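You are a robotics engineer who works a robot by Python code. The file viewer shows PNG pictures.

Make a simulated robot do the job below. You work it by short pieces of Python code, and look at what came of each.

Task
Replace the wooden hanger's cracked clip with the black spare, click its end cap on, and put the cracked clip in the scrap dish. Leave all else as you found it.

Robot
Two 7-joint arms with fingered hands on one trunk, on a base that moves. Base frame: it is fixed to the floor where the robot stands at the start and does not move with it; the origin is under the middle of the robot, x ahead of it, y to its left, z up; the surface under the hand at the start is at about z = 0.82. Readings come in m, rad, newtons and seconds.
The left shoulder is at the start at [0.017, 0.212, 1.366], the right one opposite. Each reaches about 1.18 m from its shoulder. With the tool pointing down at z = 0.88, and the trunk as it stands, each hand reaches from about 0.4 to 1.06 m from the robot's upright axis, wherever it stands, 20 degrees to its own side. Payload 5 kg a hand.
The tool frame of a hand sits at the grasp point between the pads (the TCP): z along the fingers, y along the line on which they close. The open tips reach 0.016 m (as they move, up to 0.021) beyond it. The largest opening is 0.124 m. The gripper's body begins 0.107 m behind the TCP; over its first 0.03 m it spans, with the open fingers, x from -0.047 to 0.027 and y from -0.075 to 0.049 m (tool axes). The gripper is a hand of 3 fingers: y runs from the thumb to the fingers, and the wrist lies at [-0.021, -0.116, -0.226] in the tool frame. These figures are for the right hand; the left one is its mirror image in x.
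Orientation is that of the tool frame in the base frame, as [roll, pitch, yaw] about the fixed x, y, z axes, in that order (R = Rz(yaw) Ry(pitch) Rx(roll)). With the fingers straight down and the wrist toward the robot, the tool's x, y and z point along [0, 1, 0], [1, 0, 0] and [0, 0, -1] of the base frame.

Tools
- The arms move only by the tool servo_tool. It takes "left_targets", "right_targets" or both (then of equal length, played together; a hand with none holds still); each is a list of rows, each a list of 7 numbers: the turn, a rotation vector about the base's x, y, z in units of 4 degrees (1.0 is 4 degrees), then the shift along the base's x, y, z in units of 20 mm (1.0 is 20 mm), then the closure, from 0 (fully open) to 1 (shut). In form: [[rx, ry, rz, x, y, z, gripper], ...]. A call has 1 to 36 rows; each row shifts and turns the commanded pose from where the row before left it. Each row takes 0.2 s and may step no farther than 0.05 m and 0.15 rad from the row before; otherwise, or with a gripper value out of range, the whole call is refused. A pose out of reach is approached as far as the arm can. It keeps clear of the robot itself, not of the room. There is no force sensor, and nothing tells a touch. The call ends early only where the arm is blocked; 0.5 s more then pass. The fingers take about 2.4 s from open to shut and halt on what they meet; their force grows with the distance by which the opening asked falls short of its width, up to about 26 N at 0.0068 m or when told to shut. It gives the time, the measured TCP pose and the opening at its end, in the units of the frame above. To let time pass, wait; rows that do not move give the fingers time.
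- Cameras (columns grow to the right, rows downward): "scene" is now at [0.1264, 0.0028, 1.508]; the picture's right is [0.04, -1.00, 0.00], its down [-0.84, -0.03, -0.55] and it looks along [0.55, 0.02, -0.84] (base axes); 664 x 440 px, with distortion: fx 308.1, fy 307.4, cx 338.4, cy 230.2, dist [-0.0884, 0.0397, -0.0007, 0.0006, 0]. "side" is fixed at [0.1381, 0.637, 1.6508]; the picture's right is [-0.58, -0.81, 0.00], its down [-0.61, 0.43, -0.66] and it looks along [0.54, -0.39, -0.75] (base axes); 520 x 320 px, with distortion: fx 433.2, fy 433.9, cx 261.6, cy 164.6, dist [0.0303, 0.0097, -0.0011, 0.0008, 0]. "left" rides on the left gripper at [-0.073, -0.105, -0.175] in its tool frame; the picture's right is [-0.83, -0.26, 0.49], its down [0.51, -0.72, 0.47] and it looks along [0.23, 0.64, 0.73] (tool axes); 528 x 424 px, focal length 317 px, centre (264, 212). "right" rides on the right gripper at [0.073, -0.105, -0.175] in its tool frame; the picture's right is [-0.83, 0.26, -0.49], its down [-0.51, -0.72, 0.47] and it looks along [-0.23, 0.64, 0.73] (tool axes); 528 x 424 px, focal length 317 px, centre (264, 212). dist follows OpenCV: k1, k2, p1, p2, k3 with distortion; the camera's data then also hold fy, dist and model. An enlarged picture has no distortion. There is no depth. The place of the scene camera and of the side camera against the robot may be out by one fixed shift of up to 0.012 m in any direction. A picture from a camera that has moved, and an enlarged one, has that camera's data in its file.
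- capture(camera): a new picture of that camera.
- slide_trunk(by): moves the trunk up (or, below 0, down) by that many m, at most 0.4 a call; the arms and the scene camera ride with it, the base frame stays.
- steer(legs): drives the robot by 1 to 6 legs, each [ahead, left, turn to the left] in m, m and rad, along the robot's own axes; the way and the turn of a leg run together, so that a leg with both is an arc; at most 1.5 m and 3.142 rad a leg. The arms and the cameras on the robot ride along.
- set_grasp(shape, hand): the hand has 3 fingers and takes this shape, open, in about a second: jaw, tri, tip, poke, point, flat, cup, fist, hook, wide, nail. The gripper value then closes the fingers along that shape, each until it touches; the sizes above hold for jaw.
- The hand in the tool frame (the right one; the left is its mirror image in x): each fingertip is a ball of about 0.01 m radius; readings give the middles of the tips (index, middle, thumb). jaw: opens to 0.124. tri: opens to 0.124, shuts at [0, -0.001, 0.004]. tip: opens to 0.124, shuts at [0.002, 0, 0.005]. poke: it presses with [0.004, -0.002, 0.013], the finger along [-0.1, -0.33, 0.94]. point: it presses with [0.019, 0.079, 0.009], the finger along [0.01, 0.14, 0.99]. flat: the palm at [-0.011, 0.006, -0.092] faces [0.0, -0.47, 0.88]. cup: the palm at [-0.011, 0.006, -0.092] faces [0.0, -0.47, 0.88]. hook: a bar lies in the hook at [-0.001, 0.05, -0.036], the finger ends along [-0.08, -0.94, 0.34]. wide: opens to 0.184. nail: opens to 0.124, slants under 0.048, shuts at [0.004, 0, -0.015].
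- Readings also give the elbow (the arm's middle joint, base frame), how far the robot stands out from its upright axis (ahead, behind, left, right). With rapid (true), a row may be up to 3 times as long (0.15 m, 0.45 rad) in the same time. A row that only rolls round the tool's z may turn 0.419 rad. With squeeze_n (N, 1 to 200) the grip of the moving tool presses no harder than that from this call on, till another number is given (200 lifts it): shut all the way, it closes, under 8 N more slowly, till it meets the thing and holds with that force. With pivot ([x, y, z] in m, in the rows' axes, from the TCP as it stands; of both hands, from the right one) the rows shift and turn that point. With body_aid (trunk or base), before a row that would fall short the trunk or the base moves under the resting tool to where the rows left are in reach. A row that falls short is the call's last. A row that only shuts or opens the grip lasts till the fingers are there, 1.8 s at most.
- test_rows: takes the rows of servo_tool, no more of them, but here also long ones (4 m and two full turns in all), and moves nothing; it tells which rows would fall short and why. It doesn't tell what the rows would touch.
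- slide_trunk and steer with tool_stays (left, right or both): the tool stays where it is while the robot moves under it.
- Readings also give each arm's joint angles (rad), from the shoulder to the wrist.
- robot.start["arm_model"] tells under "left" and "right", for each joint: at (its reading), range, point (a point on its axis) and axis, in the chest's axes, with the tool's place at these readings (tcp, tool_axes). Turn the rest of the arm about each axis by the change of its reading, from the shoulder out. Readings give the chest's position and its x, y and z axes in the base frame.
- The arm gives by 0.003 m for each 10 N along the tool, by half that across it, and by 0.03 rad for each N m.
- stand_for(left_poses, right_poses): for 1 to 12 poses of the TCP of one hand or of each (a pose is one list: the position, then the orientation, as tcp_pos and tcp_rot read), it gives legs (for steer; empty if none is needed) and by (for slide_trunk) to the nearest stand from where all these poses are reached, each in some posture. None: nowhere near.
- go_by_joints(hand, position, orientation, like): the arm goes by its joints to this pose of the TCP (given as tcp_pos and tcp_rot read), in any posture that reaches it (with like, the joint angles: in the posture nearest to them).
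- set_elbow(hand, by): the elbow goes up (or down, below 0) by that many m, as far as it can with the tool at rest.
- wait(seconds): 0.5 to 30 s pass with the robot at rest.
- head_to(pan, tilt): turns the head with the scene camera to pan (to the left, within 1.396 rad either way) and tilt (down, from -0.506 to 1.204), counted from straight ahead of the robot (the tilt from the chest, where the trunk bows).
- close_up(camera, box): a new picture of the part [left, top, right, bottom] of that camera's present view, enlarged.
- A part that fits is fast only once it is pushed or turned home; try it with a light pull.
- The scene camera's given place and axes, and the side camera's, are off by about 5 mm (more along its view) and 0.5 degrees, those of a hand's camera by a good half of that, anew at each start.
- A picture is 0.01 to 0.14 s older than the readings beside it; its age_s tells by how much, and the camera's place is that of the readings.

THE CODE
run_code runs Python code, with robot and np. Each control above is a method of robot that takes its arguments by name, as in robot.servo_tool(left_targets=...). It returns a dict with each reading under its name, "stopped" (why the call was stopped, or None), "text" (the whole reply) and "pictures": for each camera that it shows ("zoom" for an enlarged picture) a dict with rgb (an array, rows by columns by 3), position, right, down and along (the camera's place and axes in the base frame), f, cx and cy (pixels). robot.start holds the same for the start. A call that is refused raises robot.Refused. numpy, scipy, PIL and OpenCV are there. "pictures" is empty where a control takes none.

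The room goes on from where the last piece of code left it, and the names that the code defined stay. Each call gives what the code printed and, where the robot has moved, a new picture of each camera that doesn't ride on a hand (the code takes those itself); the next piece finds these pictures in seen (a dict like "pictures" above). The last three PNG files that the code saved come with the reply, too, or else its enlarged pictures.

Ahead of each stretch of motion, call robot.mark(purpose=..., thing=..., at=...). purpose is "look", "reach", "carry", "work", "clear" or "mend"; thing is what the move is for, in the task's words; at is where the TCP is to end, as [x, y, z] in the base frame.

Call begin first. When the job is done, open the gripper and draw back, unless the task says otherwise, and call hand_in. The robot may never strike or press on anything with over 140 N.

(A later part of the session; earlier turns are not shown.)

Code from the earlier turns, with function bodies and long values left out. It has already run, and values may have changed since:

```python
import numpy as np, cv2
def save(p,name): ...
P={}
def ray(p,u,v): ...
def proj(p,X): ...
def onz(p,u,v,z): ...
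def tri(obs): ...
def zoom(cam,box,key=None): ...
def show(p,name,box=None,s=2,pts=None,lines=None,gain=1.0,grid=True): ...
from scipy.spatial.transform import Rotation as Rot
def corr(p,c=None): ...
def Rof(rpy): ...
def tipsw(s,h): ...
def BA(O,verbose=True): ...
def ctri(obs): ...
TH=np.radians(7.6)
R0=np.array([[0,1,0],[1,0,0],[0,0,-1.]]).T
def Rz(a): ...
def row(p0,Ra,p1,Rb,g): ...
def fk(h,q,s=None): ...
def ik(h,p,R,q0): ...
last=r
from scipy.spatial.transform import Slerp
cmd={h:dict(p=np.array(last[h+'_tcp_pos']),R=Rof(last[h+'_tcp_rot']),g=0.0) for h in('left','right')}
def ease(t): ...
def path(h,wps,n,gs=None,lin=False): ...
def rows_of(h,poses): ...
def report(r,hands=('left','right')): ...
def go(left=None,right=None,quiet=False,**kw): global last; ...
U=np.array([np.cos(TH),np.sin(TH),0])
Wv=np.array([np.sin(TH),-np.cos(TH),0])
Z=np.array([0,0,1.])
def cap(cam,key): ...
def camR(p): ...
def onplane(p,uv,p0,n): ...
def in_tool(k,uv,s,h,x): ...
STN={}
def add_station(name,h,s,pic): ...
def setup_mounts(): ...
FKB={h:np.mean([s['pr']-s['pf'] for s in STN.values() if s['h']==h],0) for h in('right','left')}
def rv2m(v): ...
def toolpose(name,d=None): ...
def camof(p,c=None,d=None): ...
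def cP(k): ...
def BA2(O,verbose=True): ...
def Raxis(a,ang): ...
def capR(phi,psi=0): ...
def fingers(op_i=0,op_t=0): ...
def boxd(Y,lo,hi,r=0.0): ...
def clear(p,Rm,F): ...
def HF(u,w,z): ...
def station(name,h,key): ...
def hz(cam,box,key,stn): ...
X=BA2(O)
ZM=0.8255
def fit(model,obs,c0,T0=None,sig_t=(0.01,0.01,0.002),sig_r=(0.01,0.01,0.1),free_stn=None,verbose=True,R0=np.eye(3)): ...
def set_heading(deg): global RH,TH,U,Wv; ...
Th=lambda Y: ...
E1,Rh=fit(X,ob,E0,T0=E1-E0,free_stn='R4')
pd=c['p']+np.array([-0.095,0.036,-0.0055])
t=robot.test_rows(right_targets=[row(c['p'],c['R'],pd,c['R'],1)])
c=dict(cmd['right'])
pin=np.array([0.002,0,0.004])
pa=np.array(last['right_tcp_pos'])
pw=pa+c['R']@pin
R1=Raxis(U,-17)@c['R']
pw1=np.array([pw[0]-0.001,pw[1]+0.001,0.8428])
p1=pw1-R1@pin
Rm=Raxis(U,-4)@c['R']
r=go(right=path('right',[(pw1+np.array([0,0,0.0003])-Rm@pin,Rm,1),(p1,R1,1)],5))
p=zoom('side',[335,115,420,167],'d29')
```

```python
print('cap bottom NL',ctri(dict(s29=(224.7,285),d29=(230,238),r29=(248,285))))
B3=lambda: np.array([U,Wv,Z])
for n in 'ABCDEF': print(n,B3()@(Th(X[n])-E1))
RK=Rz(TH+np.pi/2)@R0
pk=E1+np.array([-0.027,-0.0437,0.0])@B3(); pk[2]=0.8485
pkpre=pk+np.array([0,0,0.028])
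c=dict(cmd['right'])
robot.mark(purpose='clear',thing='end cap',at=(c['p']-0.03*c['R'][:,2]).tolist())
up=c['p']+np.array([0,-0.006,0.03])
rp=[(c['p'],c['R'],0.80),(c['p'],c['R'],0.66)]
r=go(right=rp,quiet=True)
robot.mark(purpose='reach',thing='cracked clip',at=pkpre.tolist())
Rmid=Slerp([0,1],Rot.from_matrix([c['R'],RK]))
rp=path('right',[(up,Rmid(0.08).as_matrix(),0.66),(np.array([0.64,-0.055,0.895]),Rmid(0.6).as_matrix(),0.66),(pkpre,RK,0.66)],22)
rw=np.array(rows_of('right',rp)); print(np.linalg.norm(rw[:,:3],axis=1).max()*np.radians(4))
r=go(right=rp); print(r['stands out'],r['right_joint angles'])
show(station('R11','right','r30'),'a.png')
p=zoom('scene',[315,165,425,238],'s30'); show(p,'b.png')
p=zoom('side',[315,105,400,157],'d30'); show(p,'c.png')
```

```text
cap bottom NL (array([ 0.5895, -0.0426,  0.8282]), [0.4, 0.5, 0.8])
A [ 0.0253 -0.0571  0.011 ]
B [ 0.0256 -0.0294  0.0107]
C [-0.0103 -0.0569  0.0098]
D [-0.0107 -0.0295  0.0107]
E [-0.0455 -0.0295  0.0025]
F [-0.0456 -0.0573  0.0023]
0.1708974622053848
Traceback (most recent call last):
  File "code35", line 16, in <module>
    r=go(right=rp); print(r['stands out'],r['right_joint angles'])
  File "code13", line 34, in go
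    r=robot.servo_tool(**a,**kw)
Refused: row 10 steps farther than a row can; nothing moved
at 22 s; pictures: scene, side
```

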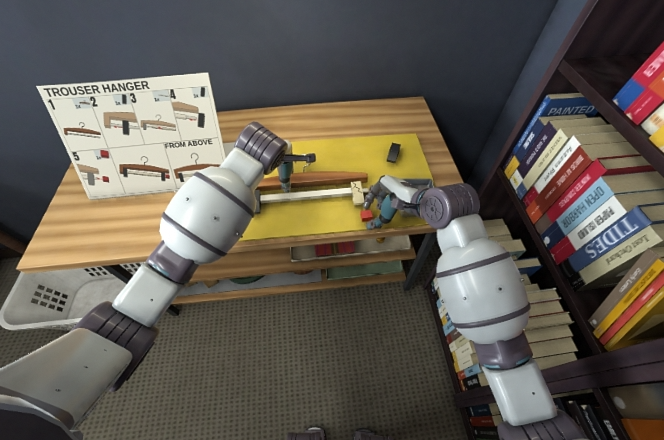

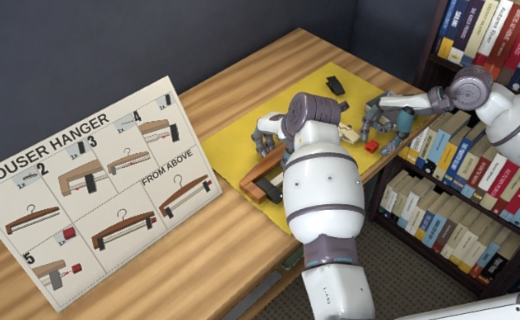

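```python
report(last)
station('R10b','right','r31'); hz('right',[170,205,310,345],'r31z','R10b')
zoom('scene',[325,175,435,248],'s31');zoom('side',[335,115,420,167],'d31')
def flow(h,wps,vmax=0.025,wmax=0.115,ramp=2.5,gs=None):
    """even-paced smooth path through waypoints; vmax m/row, wmax rad/row"""
    D=path(h,wps,400,lin=True); c=cmd[h]; D=[(c['p'],c['R'],c['g'])]+D
    ds=np.array([np.hypot(np.linalg.norm(b[0]-a[0])/vmax,np.linalg.norm(Rot.from_matrix(b[1]@a[1].T).as_rotvec())/wmax) for a,b in zip(D[:-1],D[1:])])+1e-9
    s=np.r_[0,np.cumsum(ds)]; n=int(np.ceil(s[-1]+ramp))
    t=(np.arange(n)+0.5); v=np.minimum(1,np.minimum(t,n-t)/ramp); sv=np.cumsum(v)/v.sum()*s[-1]
    out=[]
    for x in sv:
        i=min(np.searchsorted(s,x),len(s)-1); f=(x-s[i-1])/(s[i]-s[i-1]); a,b=D[i-1],D[i]
        out.append((a[0]+f*(b[0]-a[0]),rv2m(f*Rot.from_matrix(b[1]@a[1].T).as_rotvec())@a[1],a[2]+f*(b[2]-a[2])))
    out[-1]=(np.array(wps[-1][0],float),wps[-1][1],wps[-1][2])
    return out
rp=flow('right',[(up,Rmid(0.06).as_matrix(),0.66),(np.array([0.64,-0.055,0.893]),Rmid(0.6).as_matrix(),0.66),(pkpre,RK,0.66)],vmax=0.018)
rw=np.array(rows_of('right',rp)); print(len(rp),np.linalg.norm(rw[:,:3],axis=1).max()*np.radians(4))
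robot.mark(purpose='reach',thing='cracked clip',at=pkpre.tolist())
r=go(right=rp); print(r['stands out'],r['right_joint angles'])
show(station('R11','right','r30'),'a.png')
p=zoom('scene',[315,165,425,238],'s30'); show(p,'b.png')
p=zoom('side',[315,105,400,157],'d30'); show(p,'c.png')
```

```text
t 22.2 stopped None
left pos [0.716  0.1719 0.8451] err mm [ 0.  -0.3  0.8] rot err deg [-0.03 -0.21  0.03] w 0.0292 elbow [0.2221, 0.3933, 0.9739]
   tips tool [[-0.0088, 0.0264, 0.0051], [0.015, 0.0242, 0.0042], [0.0006, -0.0259, 0.0042]]  world [[0.7434, 0.1667, 0.8401], [0.738, 0.19, 0.841], [0.6903, 0.1691, 0.8408]]
right pos [ 0.6038 -0.0603  0.8452] err mm [-0.2 -1.  -0.2] rot err deg [0.16 0.28 0.1 ] w 0.044 elbow [0.0879, -0.3311, 0.9068]
   tips tool [[0.0016, 0.0295, 0.0051], [-0.0121, -0.004, -0.0572], [0.0, -0.0325, 0.0038]]  world [[0.6328, -0.0533, 0.8426], [0.6022, -0.0984, 0.8897], [0.5715, -0.0621, 0.8406]]
19 0.10968001696250249
t 26.4 stopped None
left pos [0.7156 0.1719 0.8456] err mm [-0.4 -0.3  1.3] rot err deg [-0.04 -0.15  0.09] w 0.0292 elbow [0.2218, 0.3951, 0.9731]
   tips tool [[-0.0088, 0.0264, 0.0051], [0.015, 0.0242, 0.0042], [0.0006, -0.0259, 0.0042]]  world [[0.743, 0.1667, 0.8406], [0.7376, 0.19, 0.8414], [0.6899, 0.169, 0.8413]]
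right pos [ 0.6615 -0.0303  0.8771] err mm [-0.6  0.3  0.6] rot err deg [-0.18  0.2  -0.18] w 0.0439 elbow [0.3234, -0.3625, 1.0299]
   tips tool [[0.0015, 0.0314, 0.0051], [-0.0121, -0.004, -0.0572], [-0.0002, -0.0321, 0.0031]]  world [[0.6551, 0.0005, 0.8719], [0.6743, -0.0322, 0.9343], [0.6667, -0.062, 0.8741]]
[0.787, 0.26, 0.485, 0.456] [0.859, 0.365, -0.672, 1.447, 1.255, -1.515, -1.094]
at 26 s; pictures: scene, side, a.png, b.png, c.png
```

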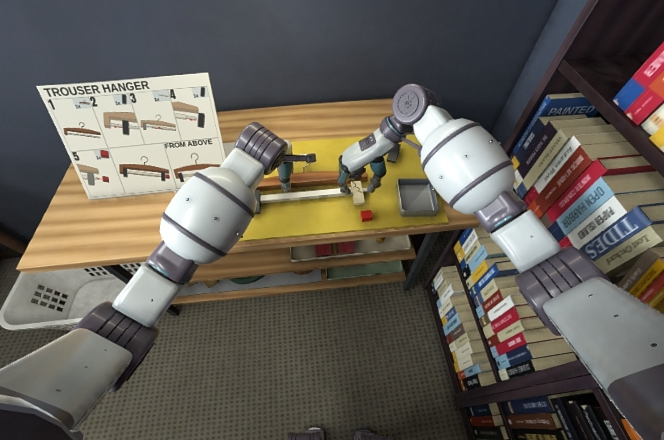

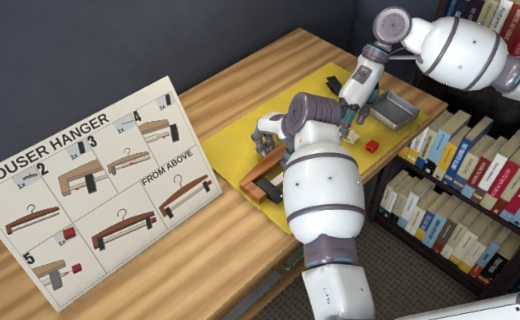

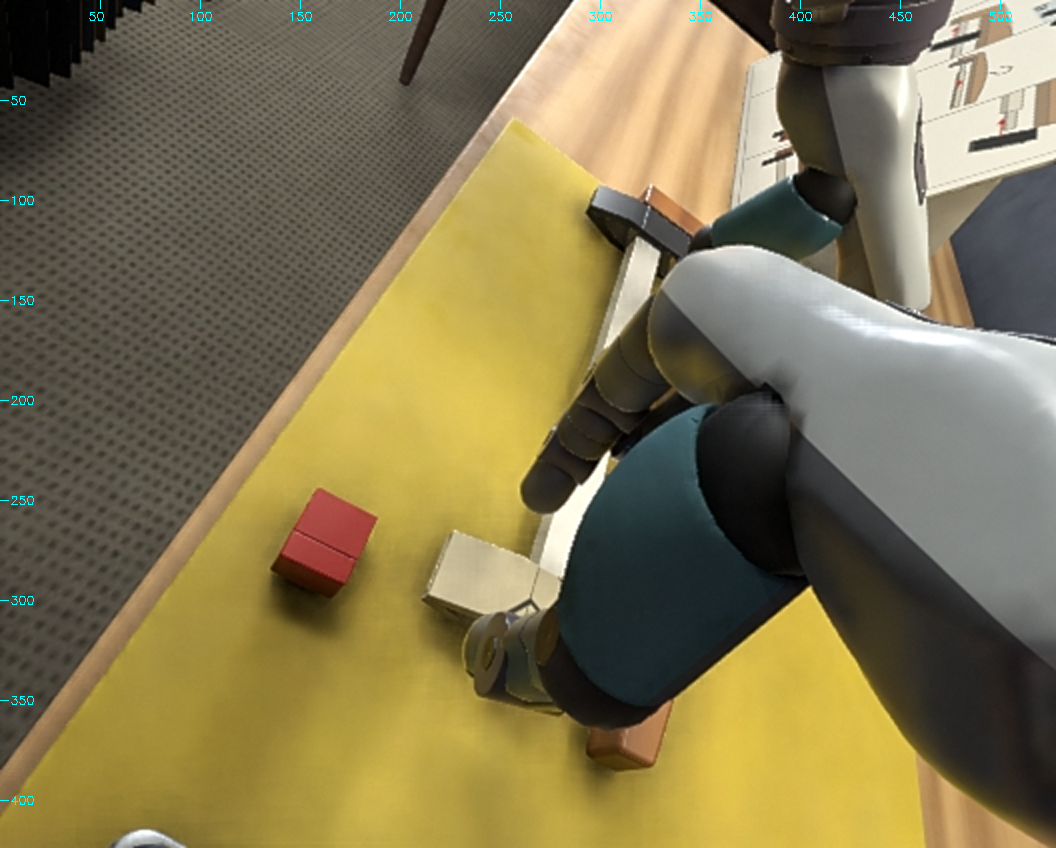

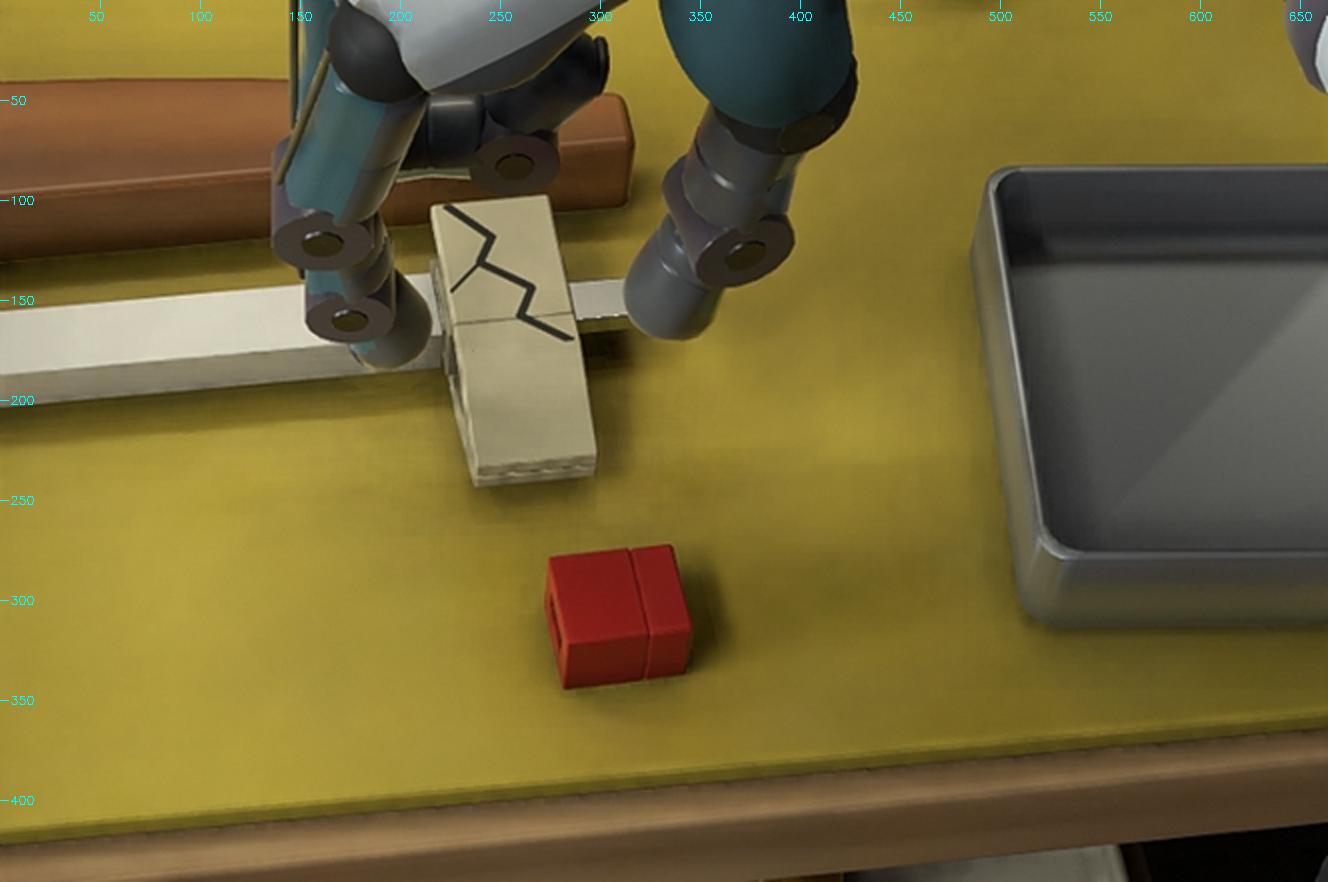

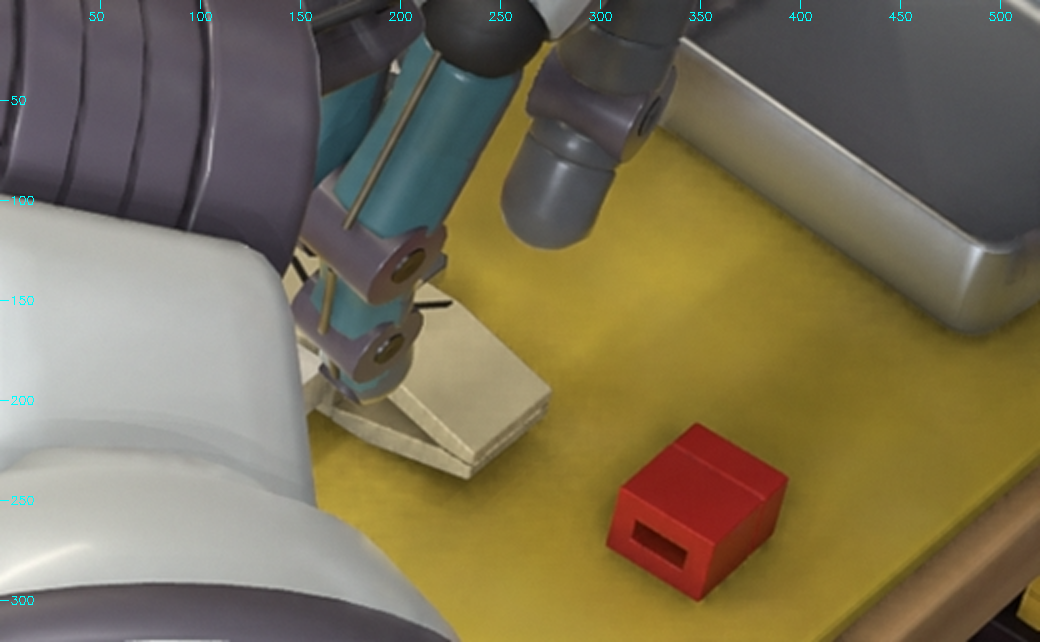

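```python
def jac(h,q):
    p,Rm,_=fk(h,q); J=np.zeros((6,7))
    for i in range(7):
        d=np.zeros(7);d[i]=1e-5; p2,R2,_=fk(h,q+d); J[:3,i]=(p2-p)/1e-5; J[3:,i]=Rot.from_matrix(R2@Rm.T).as_rotvec()/1e-5
    return p,Rm,J
def sim(h,q,poses):
    q=np.array(q,float);out=[]
    for p1,R1_,_ in poses:
        for it in range(3):
            p,Rm,J=jac(h,q); e=np.r_[p1-FKB[h]-p,Rot.from_matrix(R1_@Rm.T).as_rotvec()]; q=q+np.linalg.pinv(J)@e
        out.append((q.copy(),fk(h,q)[2][3]))
    return out
q0=ik('right',STN['R10b']['pf'],STN['R10b']['Rf'],np.array([0.234,0.257,-0.152,1.817,0.883,-1.037,0.283]))
o=sim('right',q0,rp); print(fk('right',q0)[2][3],o[-1],last['right_elbow'])
zoom('scene',[440,60,664,440],'sh1'); show(P['sh1'],'a.png')
zoom('side',[380,0,520,260],'sh2'); show(P['sh2'],'b.png',s=3,box=[150,0,400,321])
```

```text
[ 0.0882 -0.322   0.9052] (array([ 0.8536,  0.3616, -0.6647,  1.4479,  1.2516, -1.517 , -1.1011]), array([ 0.3224, -0.3598,  1.0284])) [0.3234, -0.3625, 1.0299]
at 26 s; pictures: a.png, b.png
```

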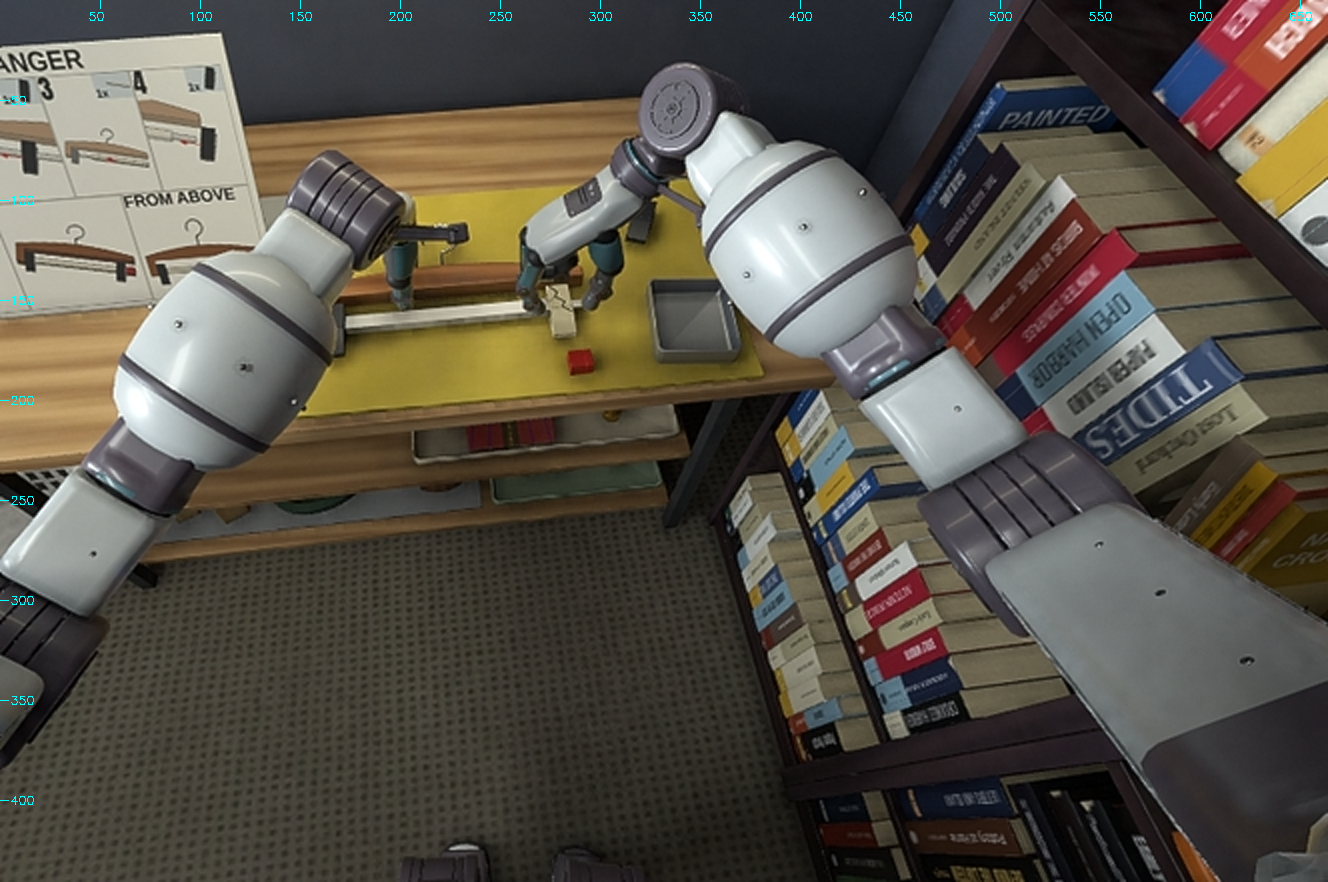

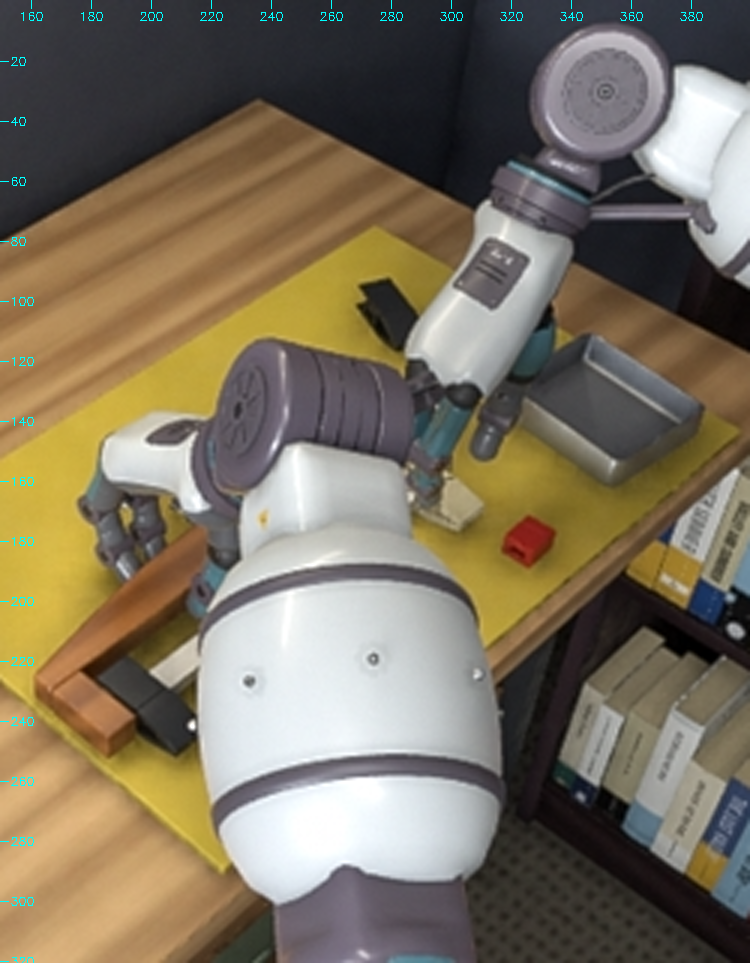

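```python
def swivel(q,dz):
    q=np.array(q,float); p,Rm,_=fk('right',q); z0=fk('right',q)[2][3][2]
    for i in range(200):
        if abs(fk('right',q)[2][3][2]-z0)>=abs(dz): break
        _,_,J=jac('right',q); n=np.linalg.svd(J)[2][-1]
        s=np.sign((fk('right',q+1e-3*n)[2][3][2]-fk('right',q)[2][3][2])*dz); q=q+0.01*s*n
        q=sim('right',q,[(p+FKB['right'],Rm,0)])[0][0]
    return q
def shelfgap(e): return (e[1]-(-0.4257-0.131*(0.749-e[0])))*0.991-0.094
sc_=(X['sA']+X['sB']+X['sC']+X['sD']+X['sE']+X['sF'])/6
us=(X['sA']+X['sB']-X['sE']-X['sF']);us[2]=0;us/=np.linalg.norm(us); THs=np.arctan2(us[1],us[0]); print(np.degrees(THs))
ps=(X['sC']+X['sD'])/2-0.0163*us; ps[2]=0.848; RS=Rz(THs+np.pi/2)@R0; print(ps)
sv=dict(cmd['right'])
for dz in (0,-0.04,-0.07):
  for dishyaw,dp in ((50,[0.655,-0.18,0.87]),(74,[0.655,-0.18,0.87])):
    q=swivel(last['right_joint angles'],dz) if dz else np.array(last['right_joint angles']); cmd['right']=dict(sv); txt=[]
    for nm,wp in [('grasp',(pk,RK,1)),('pull',(pk+0.055*Wv,RK,1)),('dish',(dp,Rz(np.radians(dishyaw))@R0,1)),('spare',(ps,RS,1)),('ins0',(pk+0.055*Wv,RK,1)),('ins1',(pk,RK,1))]:
        pp=path('right',[wp],6,lin=True); o=sim('right',q,pp); q=o[-1][0]; cmd['right']=dict(p=pp[-1][0],R=pp[-1][1],g=1)
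        txt.append('%s gap %.3f j6 %.2f j7 %.2f'%(nm,min(shelfgap(e) for _,e in o),q[5],q[6]))
    print(dz,dishyaw,' | '.join(txt))
cmd['right']=sv
```

```text
-15.99465897013805
[ 0.8257 -0.1342  0.848 ]
0 50 grasp gap 0.026 j6 -1.48 j7 -1.14 | pull gap 0.003 j6 -1.50 j7 -1.20 | dish gap -0.060 j6 -1.24 j7 -0.40 | spare gap -0.049 j6 -1.30 j7 -1.11 | ins0 gap 0.004 j6 -1.50 j7 -1.20 | ins1 gap 0.008 j6 -1.48 j7 -1.14
0 74 grasp gap 0.026 j6 -1.48 j7 -1.14 | pull gap 0.003 j6 -1.50 j7 -1.20 | dish gap -0.063 j6 -1.36 j7 -0.85 | spare gap -0.049 j6 -1.31 j7 -1.11 | ins0 gap 0.005 j6 -1.51 j7 -1.21 | ins1 gap 0.010 j6 -1.49 j7 -1.14
-0.04 50 grasp gap 0.094 j6 -1.66 j7 -1.22 | pull gap 0.068 j6 -1.68 j7 -1.28 | dish gap 0.045 j6 -1.47 j7 -0.59 | spare gap 0.048 j6 -1.42 j7 -1.17 | ins0 gap 0.070 j6 -1.68 j7 -1.28 | ins1 gap 0.074 j6 -1.66 j7 -1.22
-0.04 74 grasp gap 0.094 j6 -1.66 j7 -1.22 | pull gap 0.068 j6 -1.68 j7 -1.28 | dish gap 0.023 j6 -1.59 j7 -0.96 | spare gap 0.032 j6 -1.43 j7 -1.18 | ins0 gap 0.071 j6 -1.69 j7 -1.28 | ins1 gap 0.076 j6 -1.66 j7 -1.22
-0.07 50 grasp gap 0.206 j6 -1.87 j7 -1.41 | pull gap 0.176 j6 -1.90 j7 -1.45 | dish gap 0.177 j6 -1.69 j7 -0.91 | spare gap 0.156 j6 -1.56 j7 -1.32 | ins0 gap 0.161 j6 -1.90 j7 -1.46 | ins1 gap 0.185 j6 -1.88 j7 -1.42
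-0.07 74 grasp gap 0.206 j6 -1.87 j7 -1.41 | pull gap 0.176 j6 -1.90 j7 -1.45 | dish gap 0.160 j6 -1.84 j7 -1.20 | spare gap 0.157 j6 -1.56 j7 -1.32 | ins0 gap 0.161 j6 -1.90 j7 -1.46 | ins1 gap 0.186 j6 -1.88 j7 -1.42
at 26 s; pictures: none, as the robot has not moved
```

```python
def camgap(q):
    p,Rm,pts=fk('right',q); cpos=p+Rm@np.array([0.073,-0.105,-0.175]); w=pts[5]; a=(pts[4]-w);a/=np.linalg.norm(a)
    t=(cpos-w)@a; return round(float(t),3),round(float(np.linalg.norm(cpos-w-t*a)),3)
for dz in (0,-0.04,-0.05): 
    q=swivel(last['right_joint angles'],dz) if dz else np.array(last['right_joint angles']); print(dz,camgap(q),fk('right',q)[2][3])
p=hz('right',[125,235,305,345],'r33','R11'); q=cP('r33')
show(p,'a.png',pts=[proj(q,Th(X[n])) for n in 'CEF']+[proj(q,Th(X['crk2']))])
q=cP('s30'); show(P['s30'],'b.png',box=[150,80,400,360],s=3,pts=[proj(q,Th(X[n])) for n in list('ABCDEF')+['crk1','crk2']]+list(proj(q,tipsw(last,'right'))))
```

```text
0 (0.091, 0.057) [ 0.3238 -0.3612  1.0303]
-0.04 (0.101, 0.038) [ 0.3017 -0.2954  0.9903]
-0.05 (0.103, 0.031) [ 0.295  -0.2678  0.9802]
at 26 s; pictures: a.png, b.png
```

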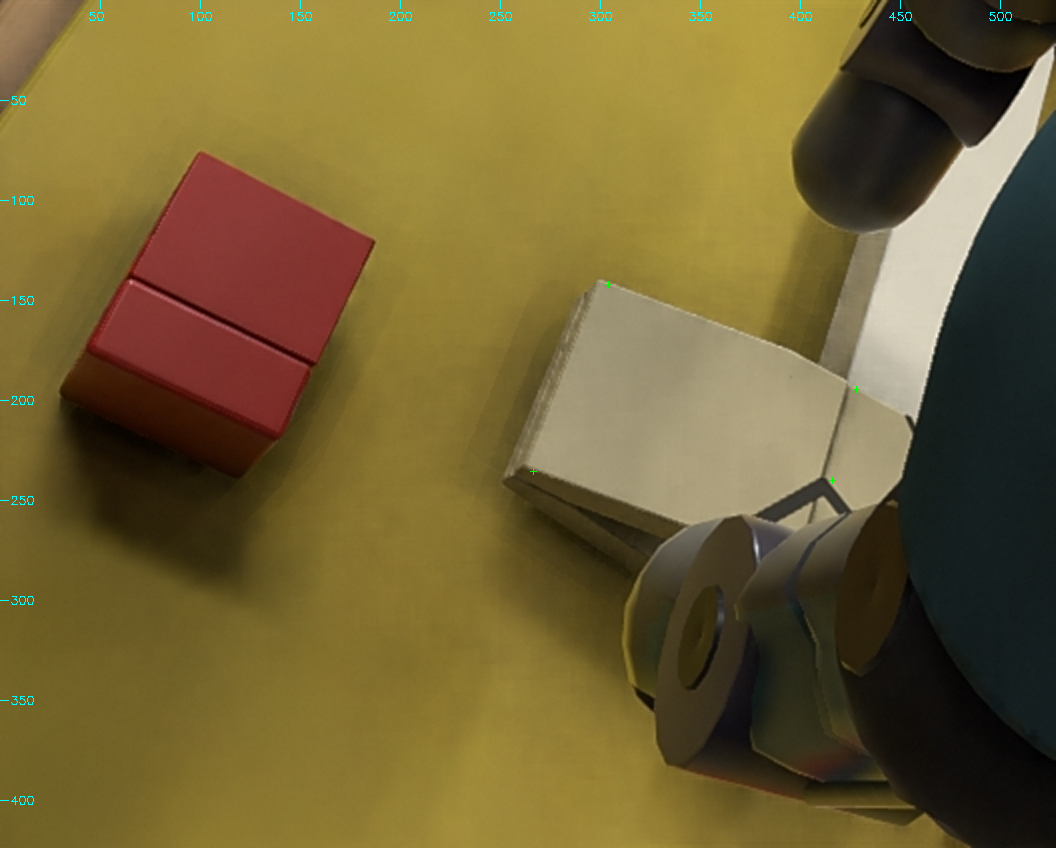

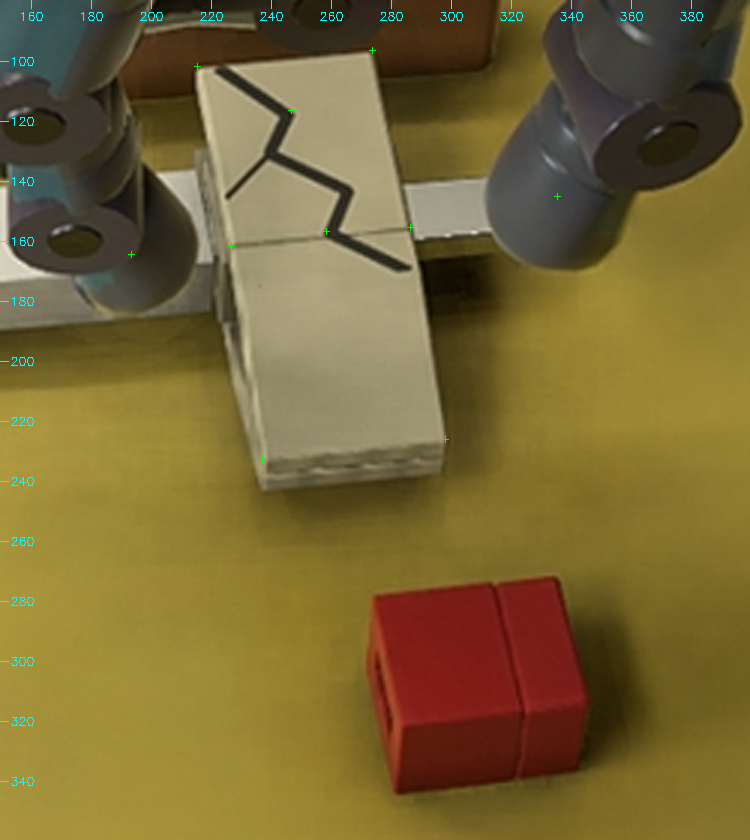

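```python
def camclear(q):
    t,d=camgap(q); ang=np.linspace(0,np.pi,200); E_=np.c_[0.155-0.085*np.cos(ang),0.075*np.sin(ang)]
    s=np.sign(((t-0.155)/0.085)**2+(d/0.075)**2-1); return s*np.min(np.linalg.norm(E_-[t,d],axis=1))
def clipR(th,a): # pinch across the clip, hand leaning a deg toward the robot
    return Rz(th)@Raxis([0,1,0],-a)@Rz(np.pi/2)@R0
print(clipR(0,20)[:,2],camclear(np.array(last['right_joint angles'])))
sv=dict(cmd['right'])
for a in (0,10,15,20,25):
 for dz in (0,-0.02,-0.035):
    q=swivel(last['right_joint angles'],dz) if dz else np.array(last['right_joint angles']); cmd['right']=dict(sv); txt=[]
    for nm,wp in [('grasp',(pk,clipR(TH,a),1)),('pull',(pk+0.053*Wv,clipR(TH,a),1)),('dish',([0.655,-0.175,0.87],clipR(np.radians(-25),a),1)),('spare',(ps,clipR(THs,a),1)),('ins0',(pk+0.053*Wv,clipR(TH,a),1))]:
        pp=path('right',[wp],4,lin=True); o=sim('right',q,pp); q=o[-1][0]; cmd['right']=dict(p=pp[-1][0],R=pp[-1][1],g=1)
        txt.append('%s %.3f cam %.3f'%(nm,shelfgap(o[-1][1]),camclear(q)))
    print(a,dz,' | '.join(txt))
cmd['right']=sv
```

```text
[ 0.342   0.     -0.9397] 0.005586590724696087
0 0 grasp 0.030 cam 0.008 | pull 0.004 cam 0.003 | dish -0.062 cam 0.049 | spare 0.039 cam 0.026 | ins0 0.006 cam 0.003
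0 -0.02 grasp 0.059 cam -0.002 | pull 0.032 cam -0.006 | dish -0.021 cam 0.037 | spare 0.059 cam 0.019 | ins0 0.034 cam -0.007
0 -0.035 grasp 0.086 cam -0.010 | pull 0.059 cam -0.014 | dish 0.018 cam 0.026 | spare 0.078 cam 0.014 | ins0 0.061 cam -0.014
10 0 grasp 0.013 cam 0.018 | pull -0.013 cam 0.016 | dish -0.064 cam 0.055 | spare 0.024 cam 0.037 | ins0 -0.013 cam 0.015
10 -0.02 grasp 0.045 cam 0.008 | pull 0.018 cam 0.006 | dish -0.021 cam 0.042 | spare 0.049 cam 0.030 | ins0 0.019 cam 0.006
10 -0.035 grasp 0.074 cam -0.000 | pull 0.047 cam -0.002 | dish 0.020 cam 0.030 | spare 0.071 cam 0.023 | ins0 0.048 cam -0.002
15 0 grasp 0.006 cam 0.024 | pull -0.020 cam 0.023 | dish -0.063 cam 0.059 | spare 0.018 cam 0.043 | ins0 -0.021 cam 0.023
15 -0.02 grasp 0.039 cam 0.014 | pull 0.012 cam 0.013 | dish -0.018 cam 0.045 | spare 0.045 cam 0.035 | ins0 0.012 cam 0.013
15 -0.035 grasp 0.069 cam 0.006 | pull 0.043 cam 0.004 | dish 0.023 cam 0.033 | spare 0.069 cam 0.028 | ins0 0.043 cam 0.004
20 0 grasp -0.000 cam 0.031 | pull -0.027 cam 0.030 | dish -0.059 cam 0.061 | spare 0.014 cam 0.049 | ins0 -0.028 cam 0.030
20 -0.02 grasp 0.034 cam 0.021 | pull 0.007 cam 0.020 | dish -0.014 cam 0.047 | spare 0.043 cam 0.041 | ins0 0.006 cam 0.020
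20 -0.035 grasp 0.065 cam 0.013 | pull 0.038 cam 0.011 | dish 0.028 cam 0.035 | spare 0.069 cam 0.034 | ins0 0.037 cam 0.011
25 0 grasp -0.005 cam 0.038 | pull -0.032 cam 0.037 | dish -0.053 cam 0.063 | spare 0.011 cam 0.055 | ins0 -0.035 cam 0.038
25 -0.02 grasp 0.030 cam 0.028 | pull 0.003 cam 0.028 | dish -0.007 cam 0.049 | spare 0.042 cam 0.047 | ins0 -0.000 cam 0.028
25 -0.035 grasp 0.062 cam 0.021 | pull 0.035 cam 0.020 | dish 0.035 cam 0.038 | spare 0.069 cam 0.040 | ins0 0.033 cam 0.020
at 26 s; pictures: none, as the robot has not moved
```

```python
robot.mark(purpose='reach',thing='cracked clip (elbow in, clear of the bookshelf)',at=pk.tolist())
r=robot.set_elbow(hand='right',by=-0.04); last=r; report(r); print(r['stands out'],r['right_joint angles'],camclear(np.array(r['right_joint angles'])))
show(station('R12','right','r34'),'a.png')
```

```text
t 27.4 stopped None
left pos [0.7155 0.172  0.8456] err mm [-0.5 -0.2  1.3] rot err deg [-0.09 -0.16  0.09] w 0.0292 elbow [0.2222, 0.3916, 0.9747]
   tips tool [[-0.0088, 0.0264, 0.0051], [0.015, 0.0242, 0.0042], [-0.0009, -0.0261, 0.003]]  world [[0.7429, 0.1668, 0.8406], [0.7375, 0.1901, 0.8414], [0.6898, 0.1676, 0.8425]]
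right pos [ 0.6625 -0.0302  0.8764] err mm [ 0.4  0.4 -0.1] rot err deg [0.08 0.07 0.27] w 0.0439 elbow [0.2951, -0.2901, 0.9871]
   tips tool [[0.0015, 0.0314, 0.0051], [-0.0121, -0.004, -0.0572], [-0.0002, -0.0321, 0.0031]]  world [[0.6559, 0.0005, 0.8714], [0.6752, -0.0323, 0.9336], [0.6679, -0.0618, 0.8732]]
[0.787, 0.26, 0.486, 0.372] [0.752, 0.194, -0.4, 1.443, 1.03, -1.709, -1.192] -0.016455620016081286
at 27 s; pictures: scene, side, a.png
```

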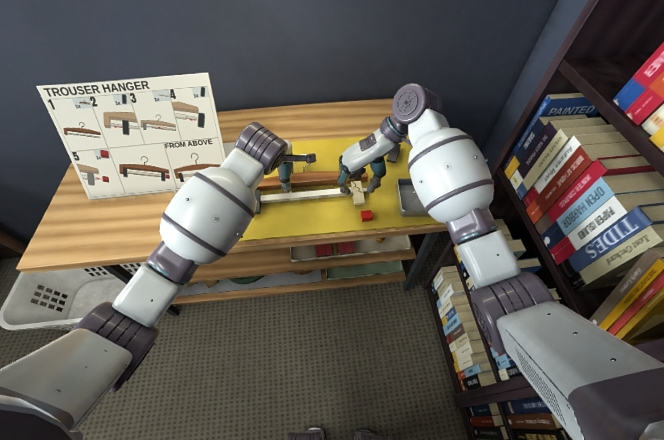

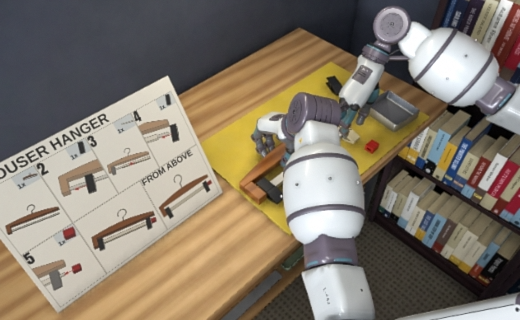

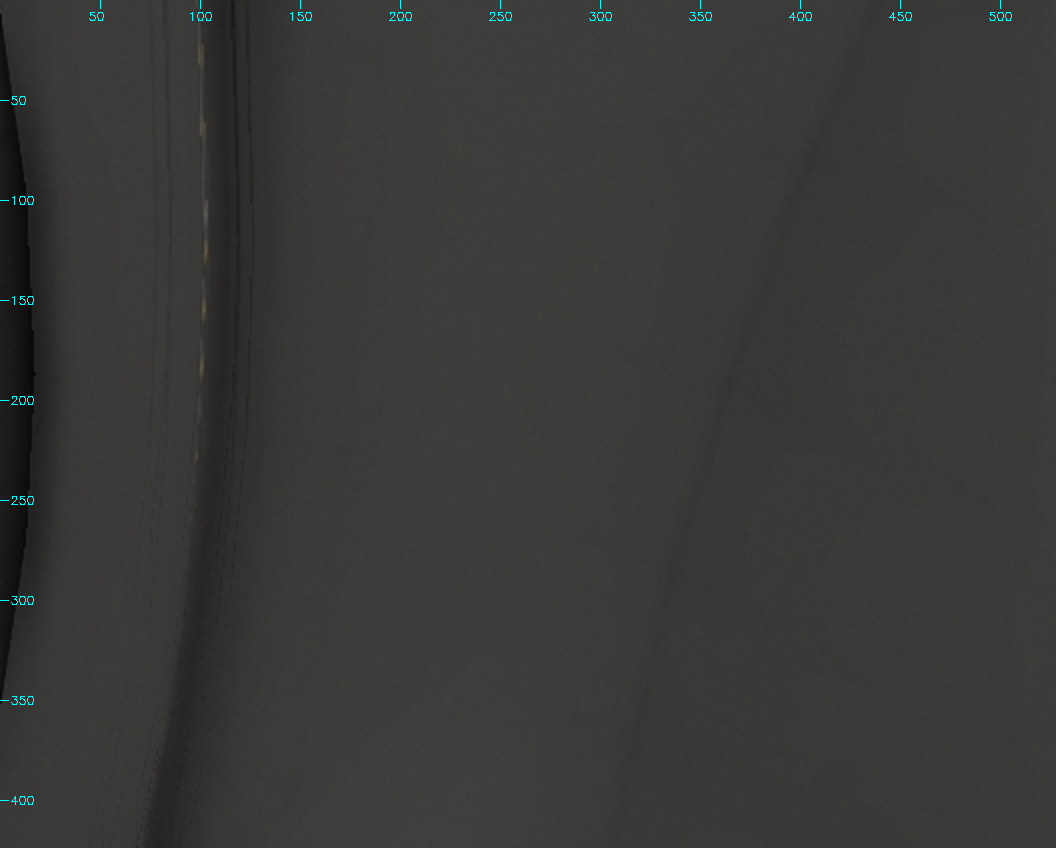

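```python
sv=dict(cmd['right'])
for a in (20,23,26):
    q=np.array(last['right_joint angles']); cmd['right']=dict(sv); txt=[]
    for nm,wp in [('grasp',(pk,clipR(TH,a),1)),('pull',(pk+0.053*Wv,clipR(TH,a),1)),('dish',([0.655,-0.18,0.87],clipR(np.radians(-8),a),1)),('spare',(ps,clipR(THs,a),1)),('ins0',(pk+0.053*Wv,clipR(TH,a),1))]:
        pp=path('right',[wp],4,lin=True); o=sim('right',q,pp); q=o[-1][0]; cmd['right']=dict(p=pp[-1][0],R=pp[-1][1],g=1)
        txt.append('%s %.3f cam %.3f'%(nm,shelfgap(o[-1][1]),camclear(q)))
    print(a,' | '.join(txt))
cmd['right']=sv
# spare's side profile from r2, on its outer side plane
ws=np.array([us[1],-us[0],0]); so=(X['sC']+X['sD'])/2; Bs=np.array([us,ws,Z])
for n in ['sA','sB','sC','sD','sE','sF']: print(n,Bs@(X[n]-so))
D3=lambda x,y:((x+.5)/3-.5+90,(y+.5)/3-.5+80)
hw=0.0138
for n,uv,w_ in [('handle top',D3(998,293),hw),('handle under',D3(990,314),hw),('ridge',D3(712,460),hw),('kink',D3(622,511),hw),('tip top',D3(362,712),hw),('tip mid',D3(354,738),hw),('tip bot',D3(338,776),hw),('under a',D3(695,497),hw),('under b',D3(590,583),hw),('under c',D3(440,692),hw),('low handle top',D3(918,453),hw),('low handle bot',D3(910,474),hw),('low ridge bot',D3(628,645),hw),
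  ('hub1',D3(700,505),hw+.001),('hub2',D3(875,412),hw+.001),('hub3',D3(650,628),hw+.001),('hole1',D3(697,578),hw+.001),('hole2',D3(722,521),hw+.001),('hole3',D3(830,461),hw+.001),('hole4',D3(808,514),hw+.001)]:
    print(n,np.round(1000*(Bs@(onplane(cP('r2'),uv,so+w_*ws,ws)-so)),1))
for n,o in dict(cFL=dict(s30=(274.3,278),d30=(310,244),r33=(187,121)),cFR=dict(s30=(335.5,272),d30=(348,211.5),r33=(140,218)),cNR=dict(s30=(346,313),d30=(394,239),r33=(44,175)),cNL=dict(s30=(283.5,321),d30=(356,272),r33=(100,76)),cNRb=dict(s30=(342.5,336),d30=(386,264),r33=(30,197))).items(): print(n,ctri(o))
```

```text
20 grasp 0.083 cam 0.009 | pull 0.056 cam 0.008 | dish 0.021 cam 0.013 | spare 0.085 cam 0.030 | ins0 0.058 cam 0.008
23 grasp 0.082 cam 0.013 | pull 0.054 cam 0.013 | dish 0.021 cam 0.016 | spare 0.086 cam 0.034 | ins0 0.056 cam 0.013
26 grasp 0.080 cam 0.018 | pull 0.053 cam 0.018 | dish 0.022 cam 0.021 | spare 0.087 cam 0.037 | ins0 0.054 cam 0.018
sA [ 0.0357 -0.0137 -0.0001]
sB [ 0.036   0.0134 -0.0001]
sC [-0.     -0.0137 -0.0001]
sD [0.     0.0137 0.0001]
sE [-0.0355  0.0135 -0.007 ]
sF [-0.0351 -0.0138 -0.0079]
handle top [35.  13.8  0.7]
handle under [35.5 13.8 -2. ]
ridge [-0.  13.8  0.4]
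kink [-10.4  13.8   0.5]
tip top [-35.4  13.8  -7.1]
tip mid [-35.   13.8 -10.4]
tip bot [-34.9  13.8 -14.9]
under a [ 0.  13.8 -3.9]
under b [-10.2  13.8  -7.9]
under c [-25.5  13.8 -11.1]
low handle top [ 35.2  13.8 -18.8]
low handle bot [ 35.8  13.8 -21.7]
low ridge bot [  0.5  13.8 -21.9]
hub1 [-0.8 14.8 -3.3]
hub2 [21.1 14.8 -4.8]
hub3 [  0.5  14.8 -18.7]
hole1 [  4.4  14.8 -15. ]
hole2 [ 4.  14.8 -8. ]
hole3 [17.5 14.8 -8.6]
hole4 [ 18.2  14.8 -15.4]
cFL (array([ 0.6136, -0.0369,  0.8452]), [0.5, 0.3, 0.3])
cFR (array([ 0.6181, -0.0636,  0.8453]), [0.2, 0.2, 0.1])
cNR (array([ 0.5955, -0.0678,  0.8452]), [0.7, 0.5, 0.3])
cNL (array([ 0.5906, -0.0408,  0.8453]), [0.5, 0.1, 0.4])
cNRb (array([ 0.5955, -0.0679,  0.8291]), [0.4, 0.3, 0.3])
at 27 s; pictures: none, as the robot has not moved
```

```python
ZM=0.8283
AK=22; RK=clipR(TH,AK); PK=np.array([0.0015,-0.001,0.004])
pw=E1+np.array([-0.027,-0.0433,0.0])@B3(); pw[2]=0.8448
pk=pw-RK@PK; print(pk)
robot.mark(purpose='reach',thing='cracked clip',at=pk.tolist())
rp=flow('right',[(pk+np.array([0,0,0.014]),clipR(TH,17),0.68),(pk,RK,0.70)],vmax=0.008,wmax=0.08)
r=go(right=rp)
station('R13','right','r35')
p=hz('right',[190,205,330,345],'r36','R13'); q=cP('r36')
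show(p,'a.png',pts=[proj(q,Th(X[n])) for n in list('ABCDEF')+['crk1','crk2']]+list(proj(q,tipsw(last,'right'))),gain=1.3)
p=zoom('scene',[315,165,425,238],'s36'); q=cP('s36'); show(p,'b.png',box=[100,60,450,360],s=3,pts=[proj(q,Th(X[n])) for n in list('ABCDEF')+['crk1','crk2']]+list(proj(q,tipsw(last,'right'))))
show(P['r35'],'c.png')
```

```text
[ 0.6619 -0.03    0.8491]
t 29.6 stopped None
left pos [0.7156 0.1719 0.8455] err mm [-0.4 -0.3  1.2] rot err deg [-0.11 -0.05  0.09] w 0.0293 elbow [0.2222, 0.3916, 0.9747]
   tips tool [[-0.0088, 0.0264, 0.0051], [0.017, 0.0246, 0.005], [0.0001, -0.0261, 0.0042]]  world [[0.7429, 0.1667, 0.8404], [0.7377, 0.192, 0.8405], [0.6897, 0.1685, 0.8413]]
right pos [ 0.6616 -0.0309  0.8468] err mm [-0.3 -0.9 -2.3] rot err deg [-0.14 -0.02 -0.01] w 0.0396 elbow [0.2278, -0.3371, 0.9579]
   tips tool [[0.0012, 0.0294, 0.0049], [-0.0132, -0.0047, -0.056], [-0.0003, -0.0297, 0.0028]]  world [[0.6577, -0.0018, 0.8417], [0.6537, -0.0368, 0.9037], [0.6676, -0.06, 0.8444]]
at 30 s; pictures: scene, side, a.png, b.png, c.png
```

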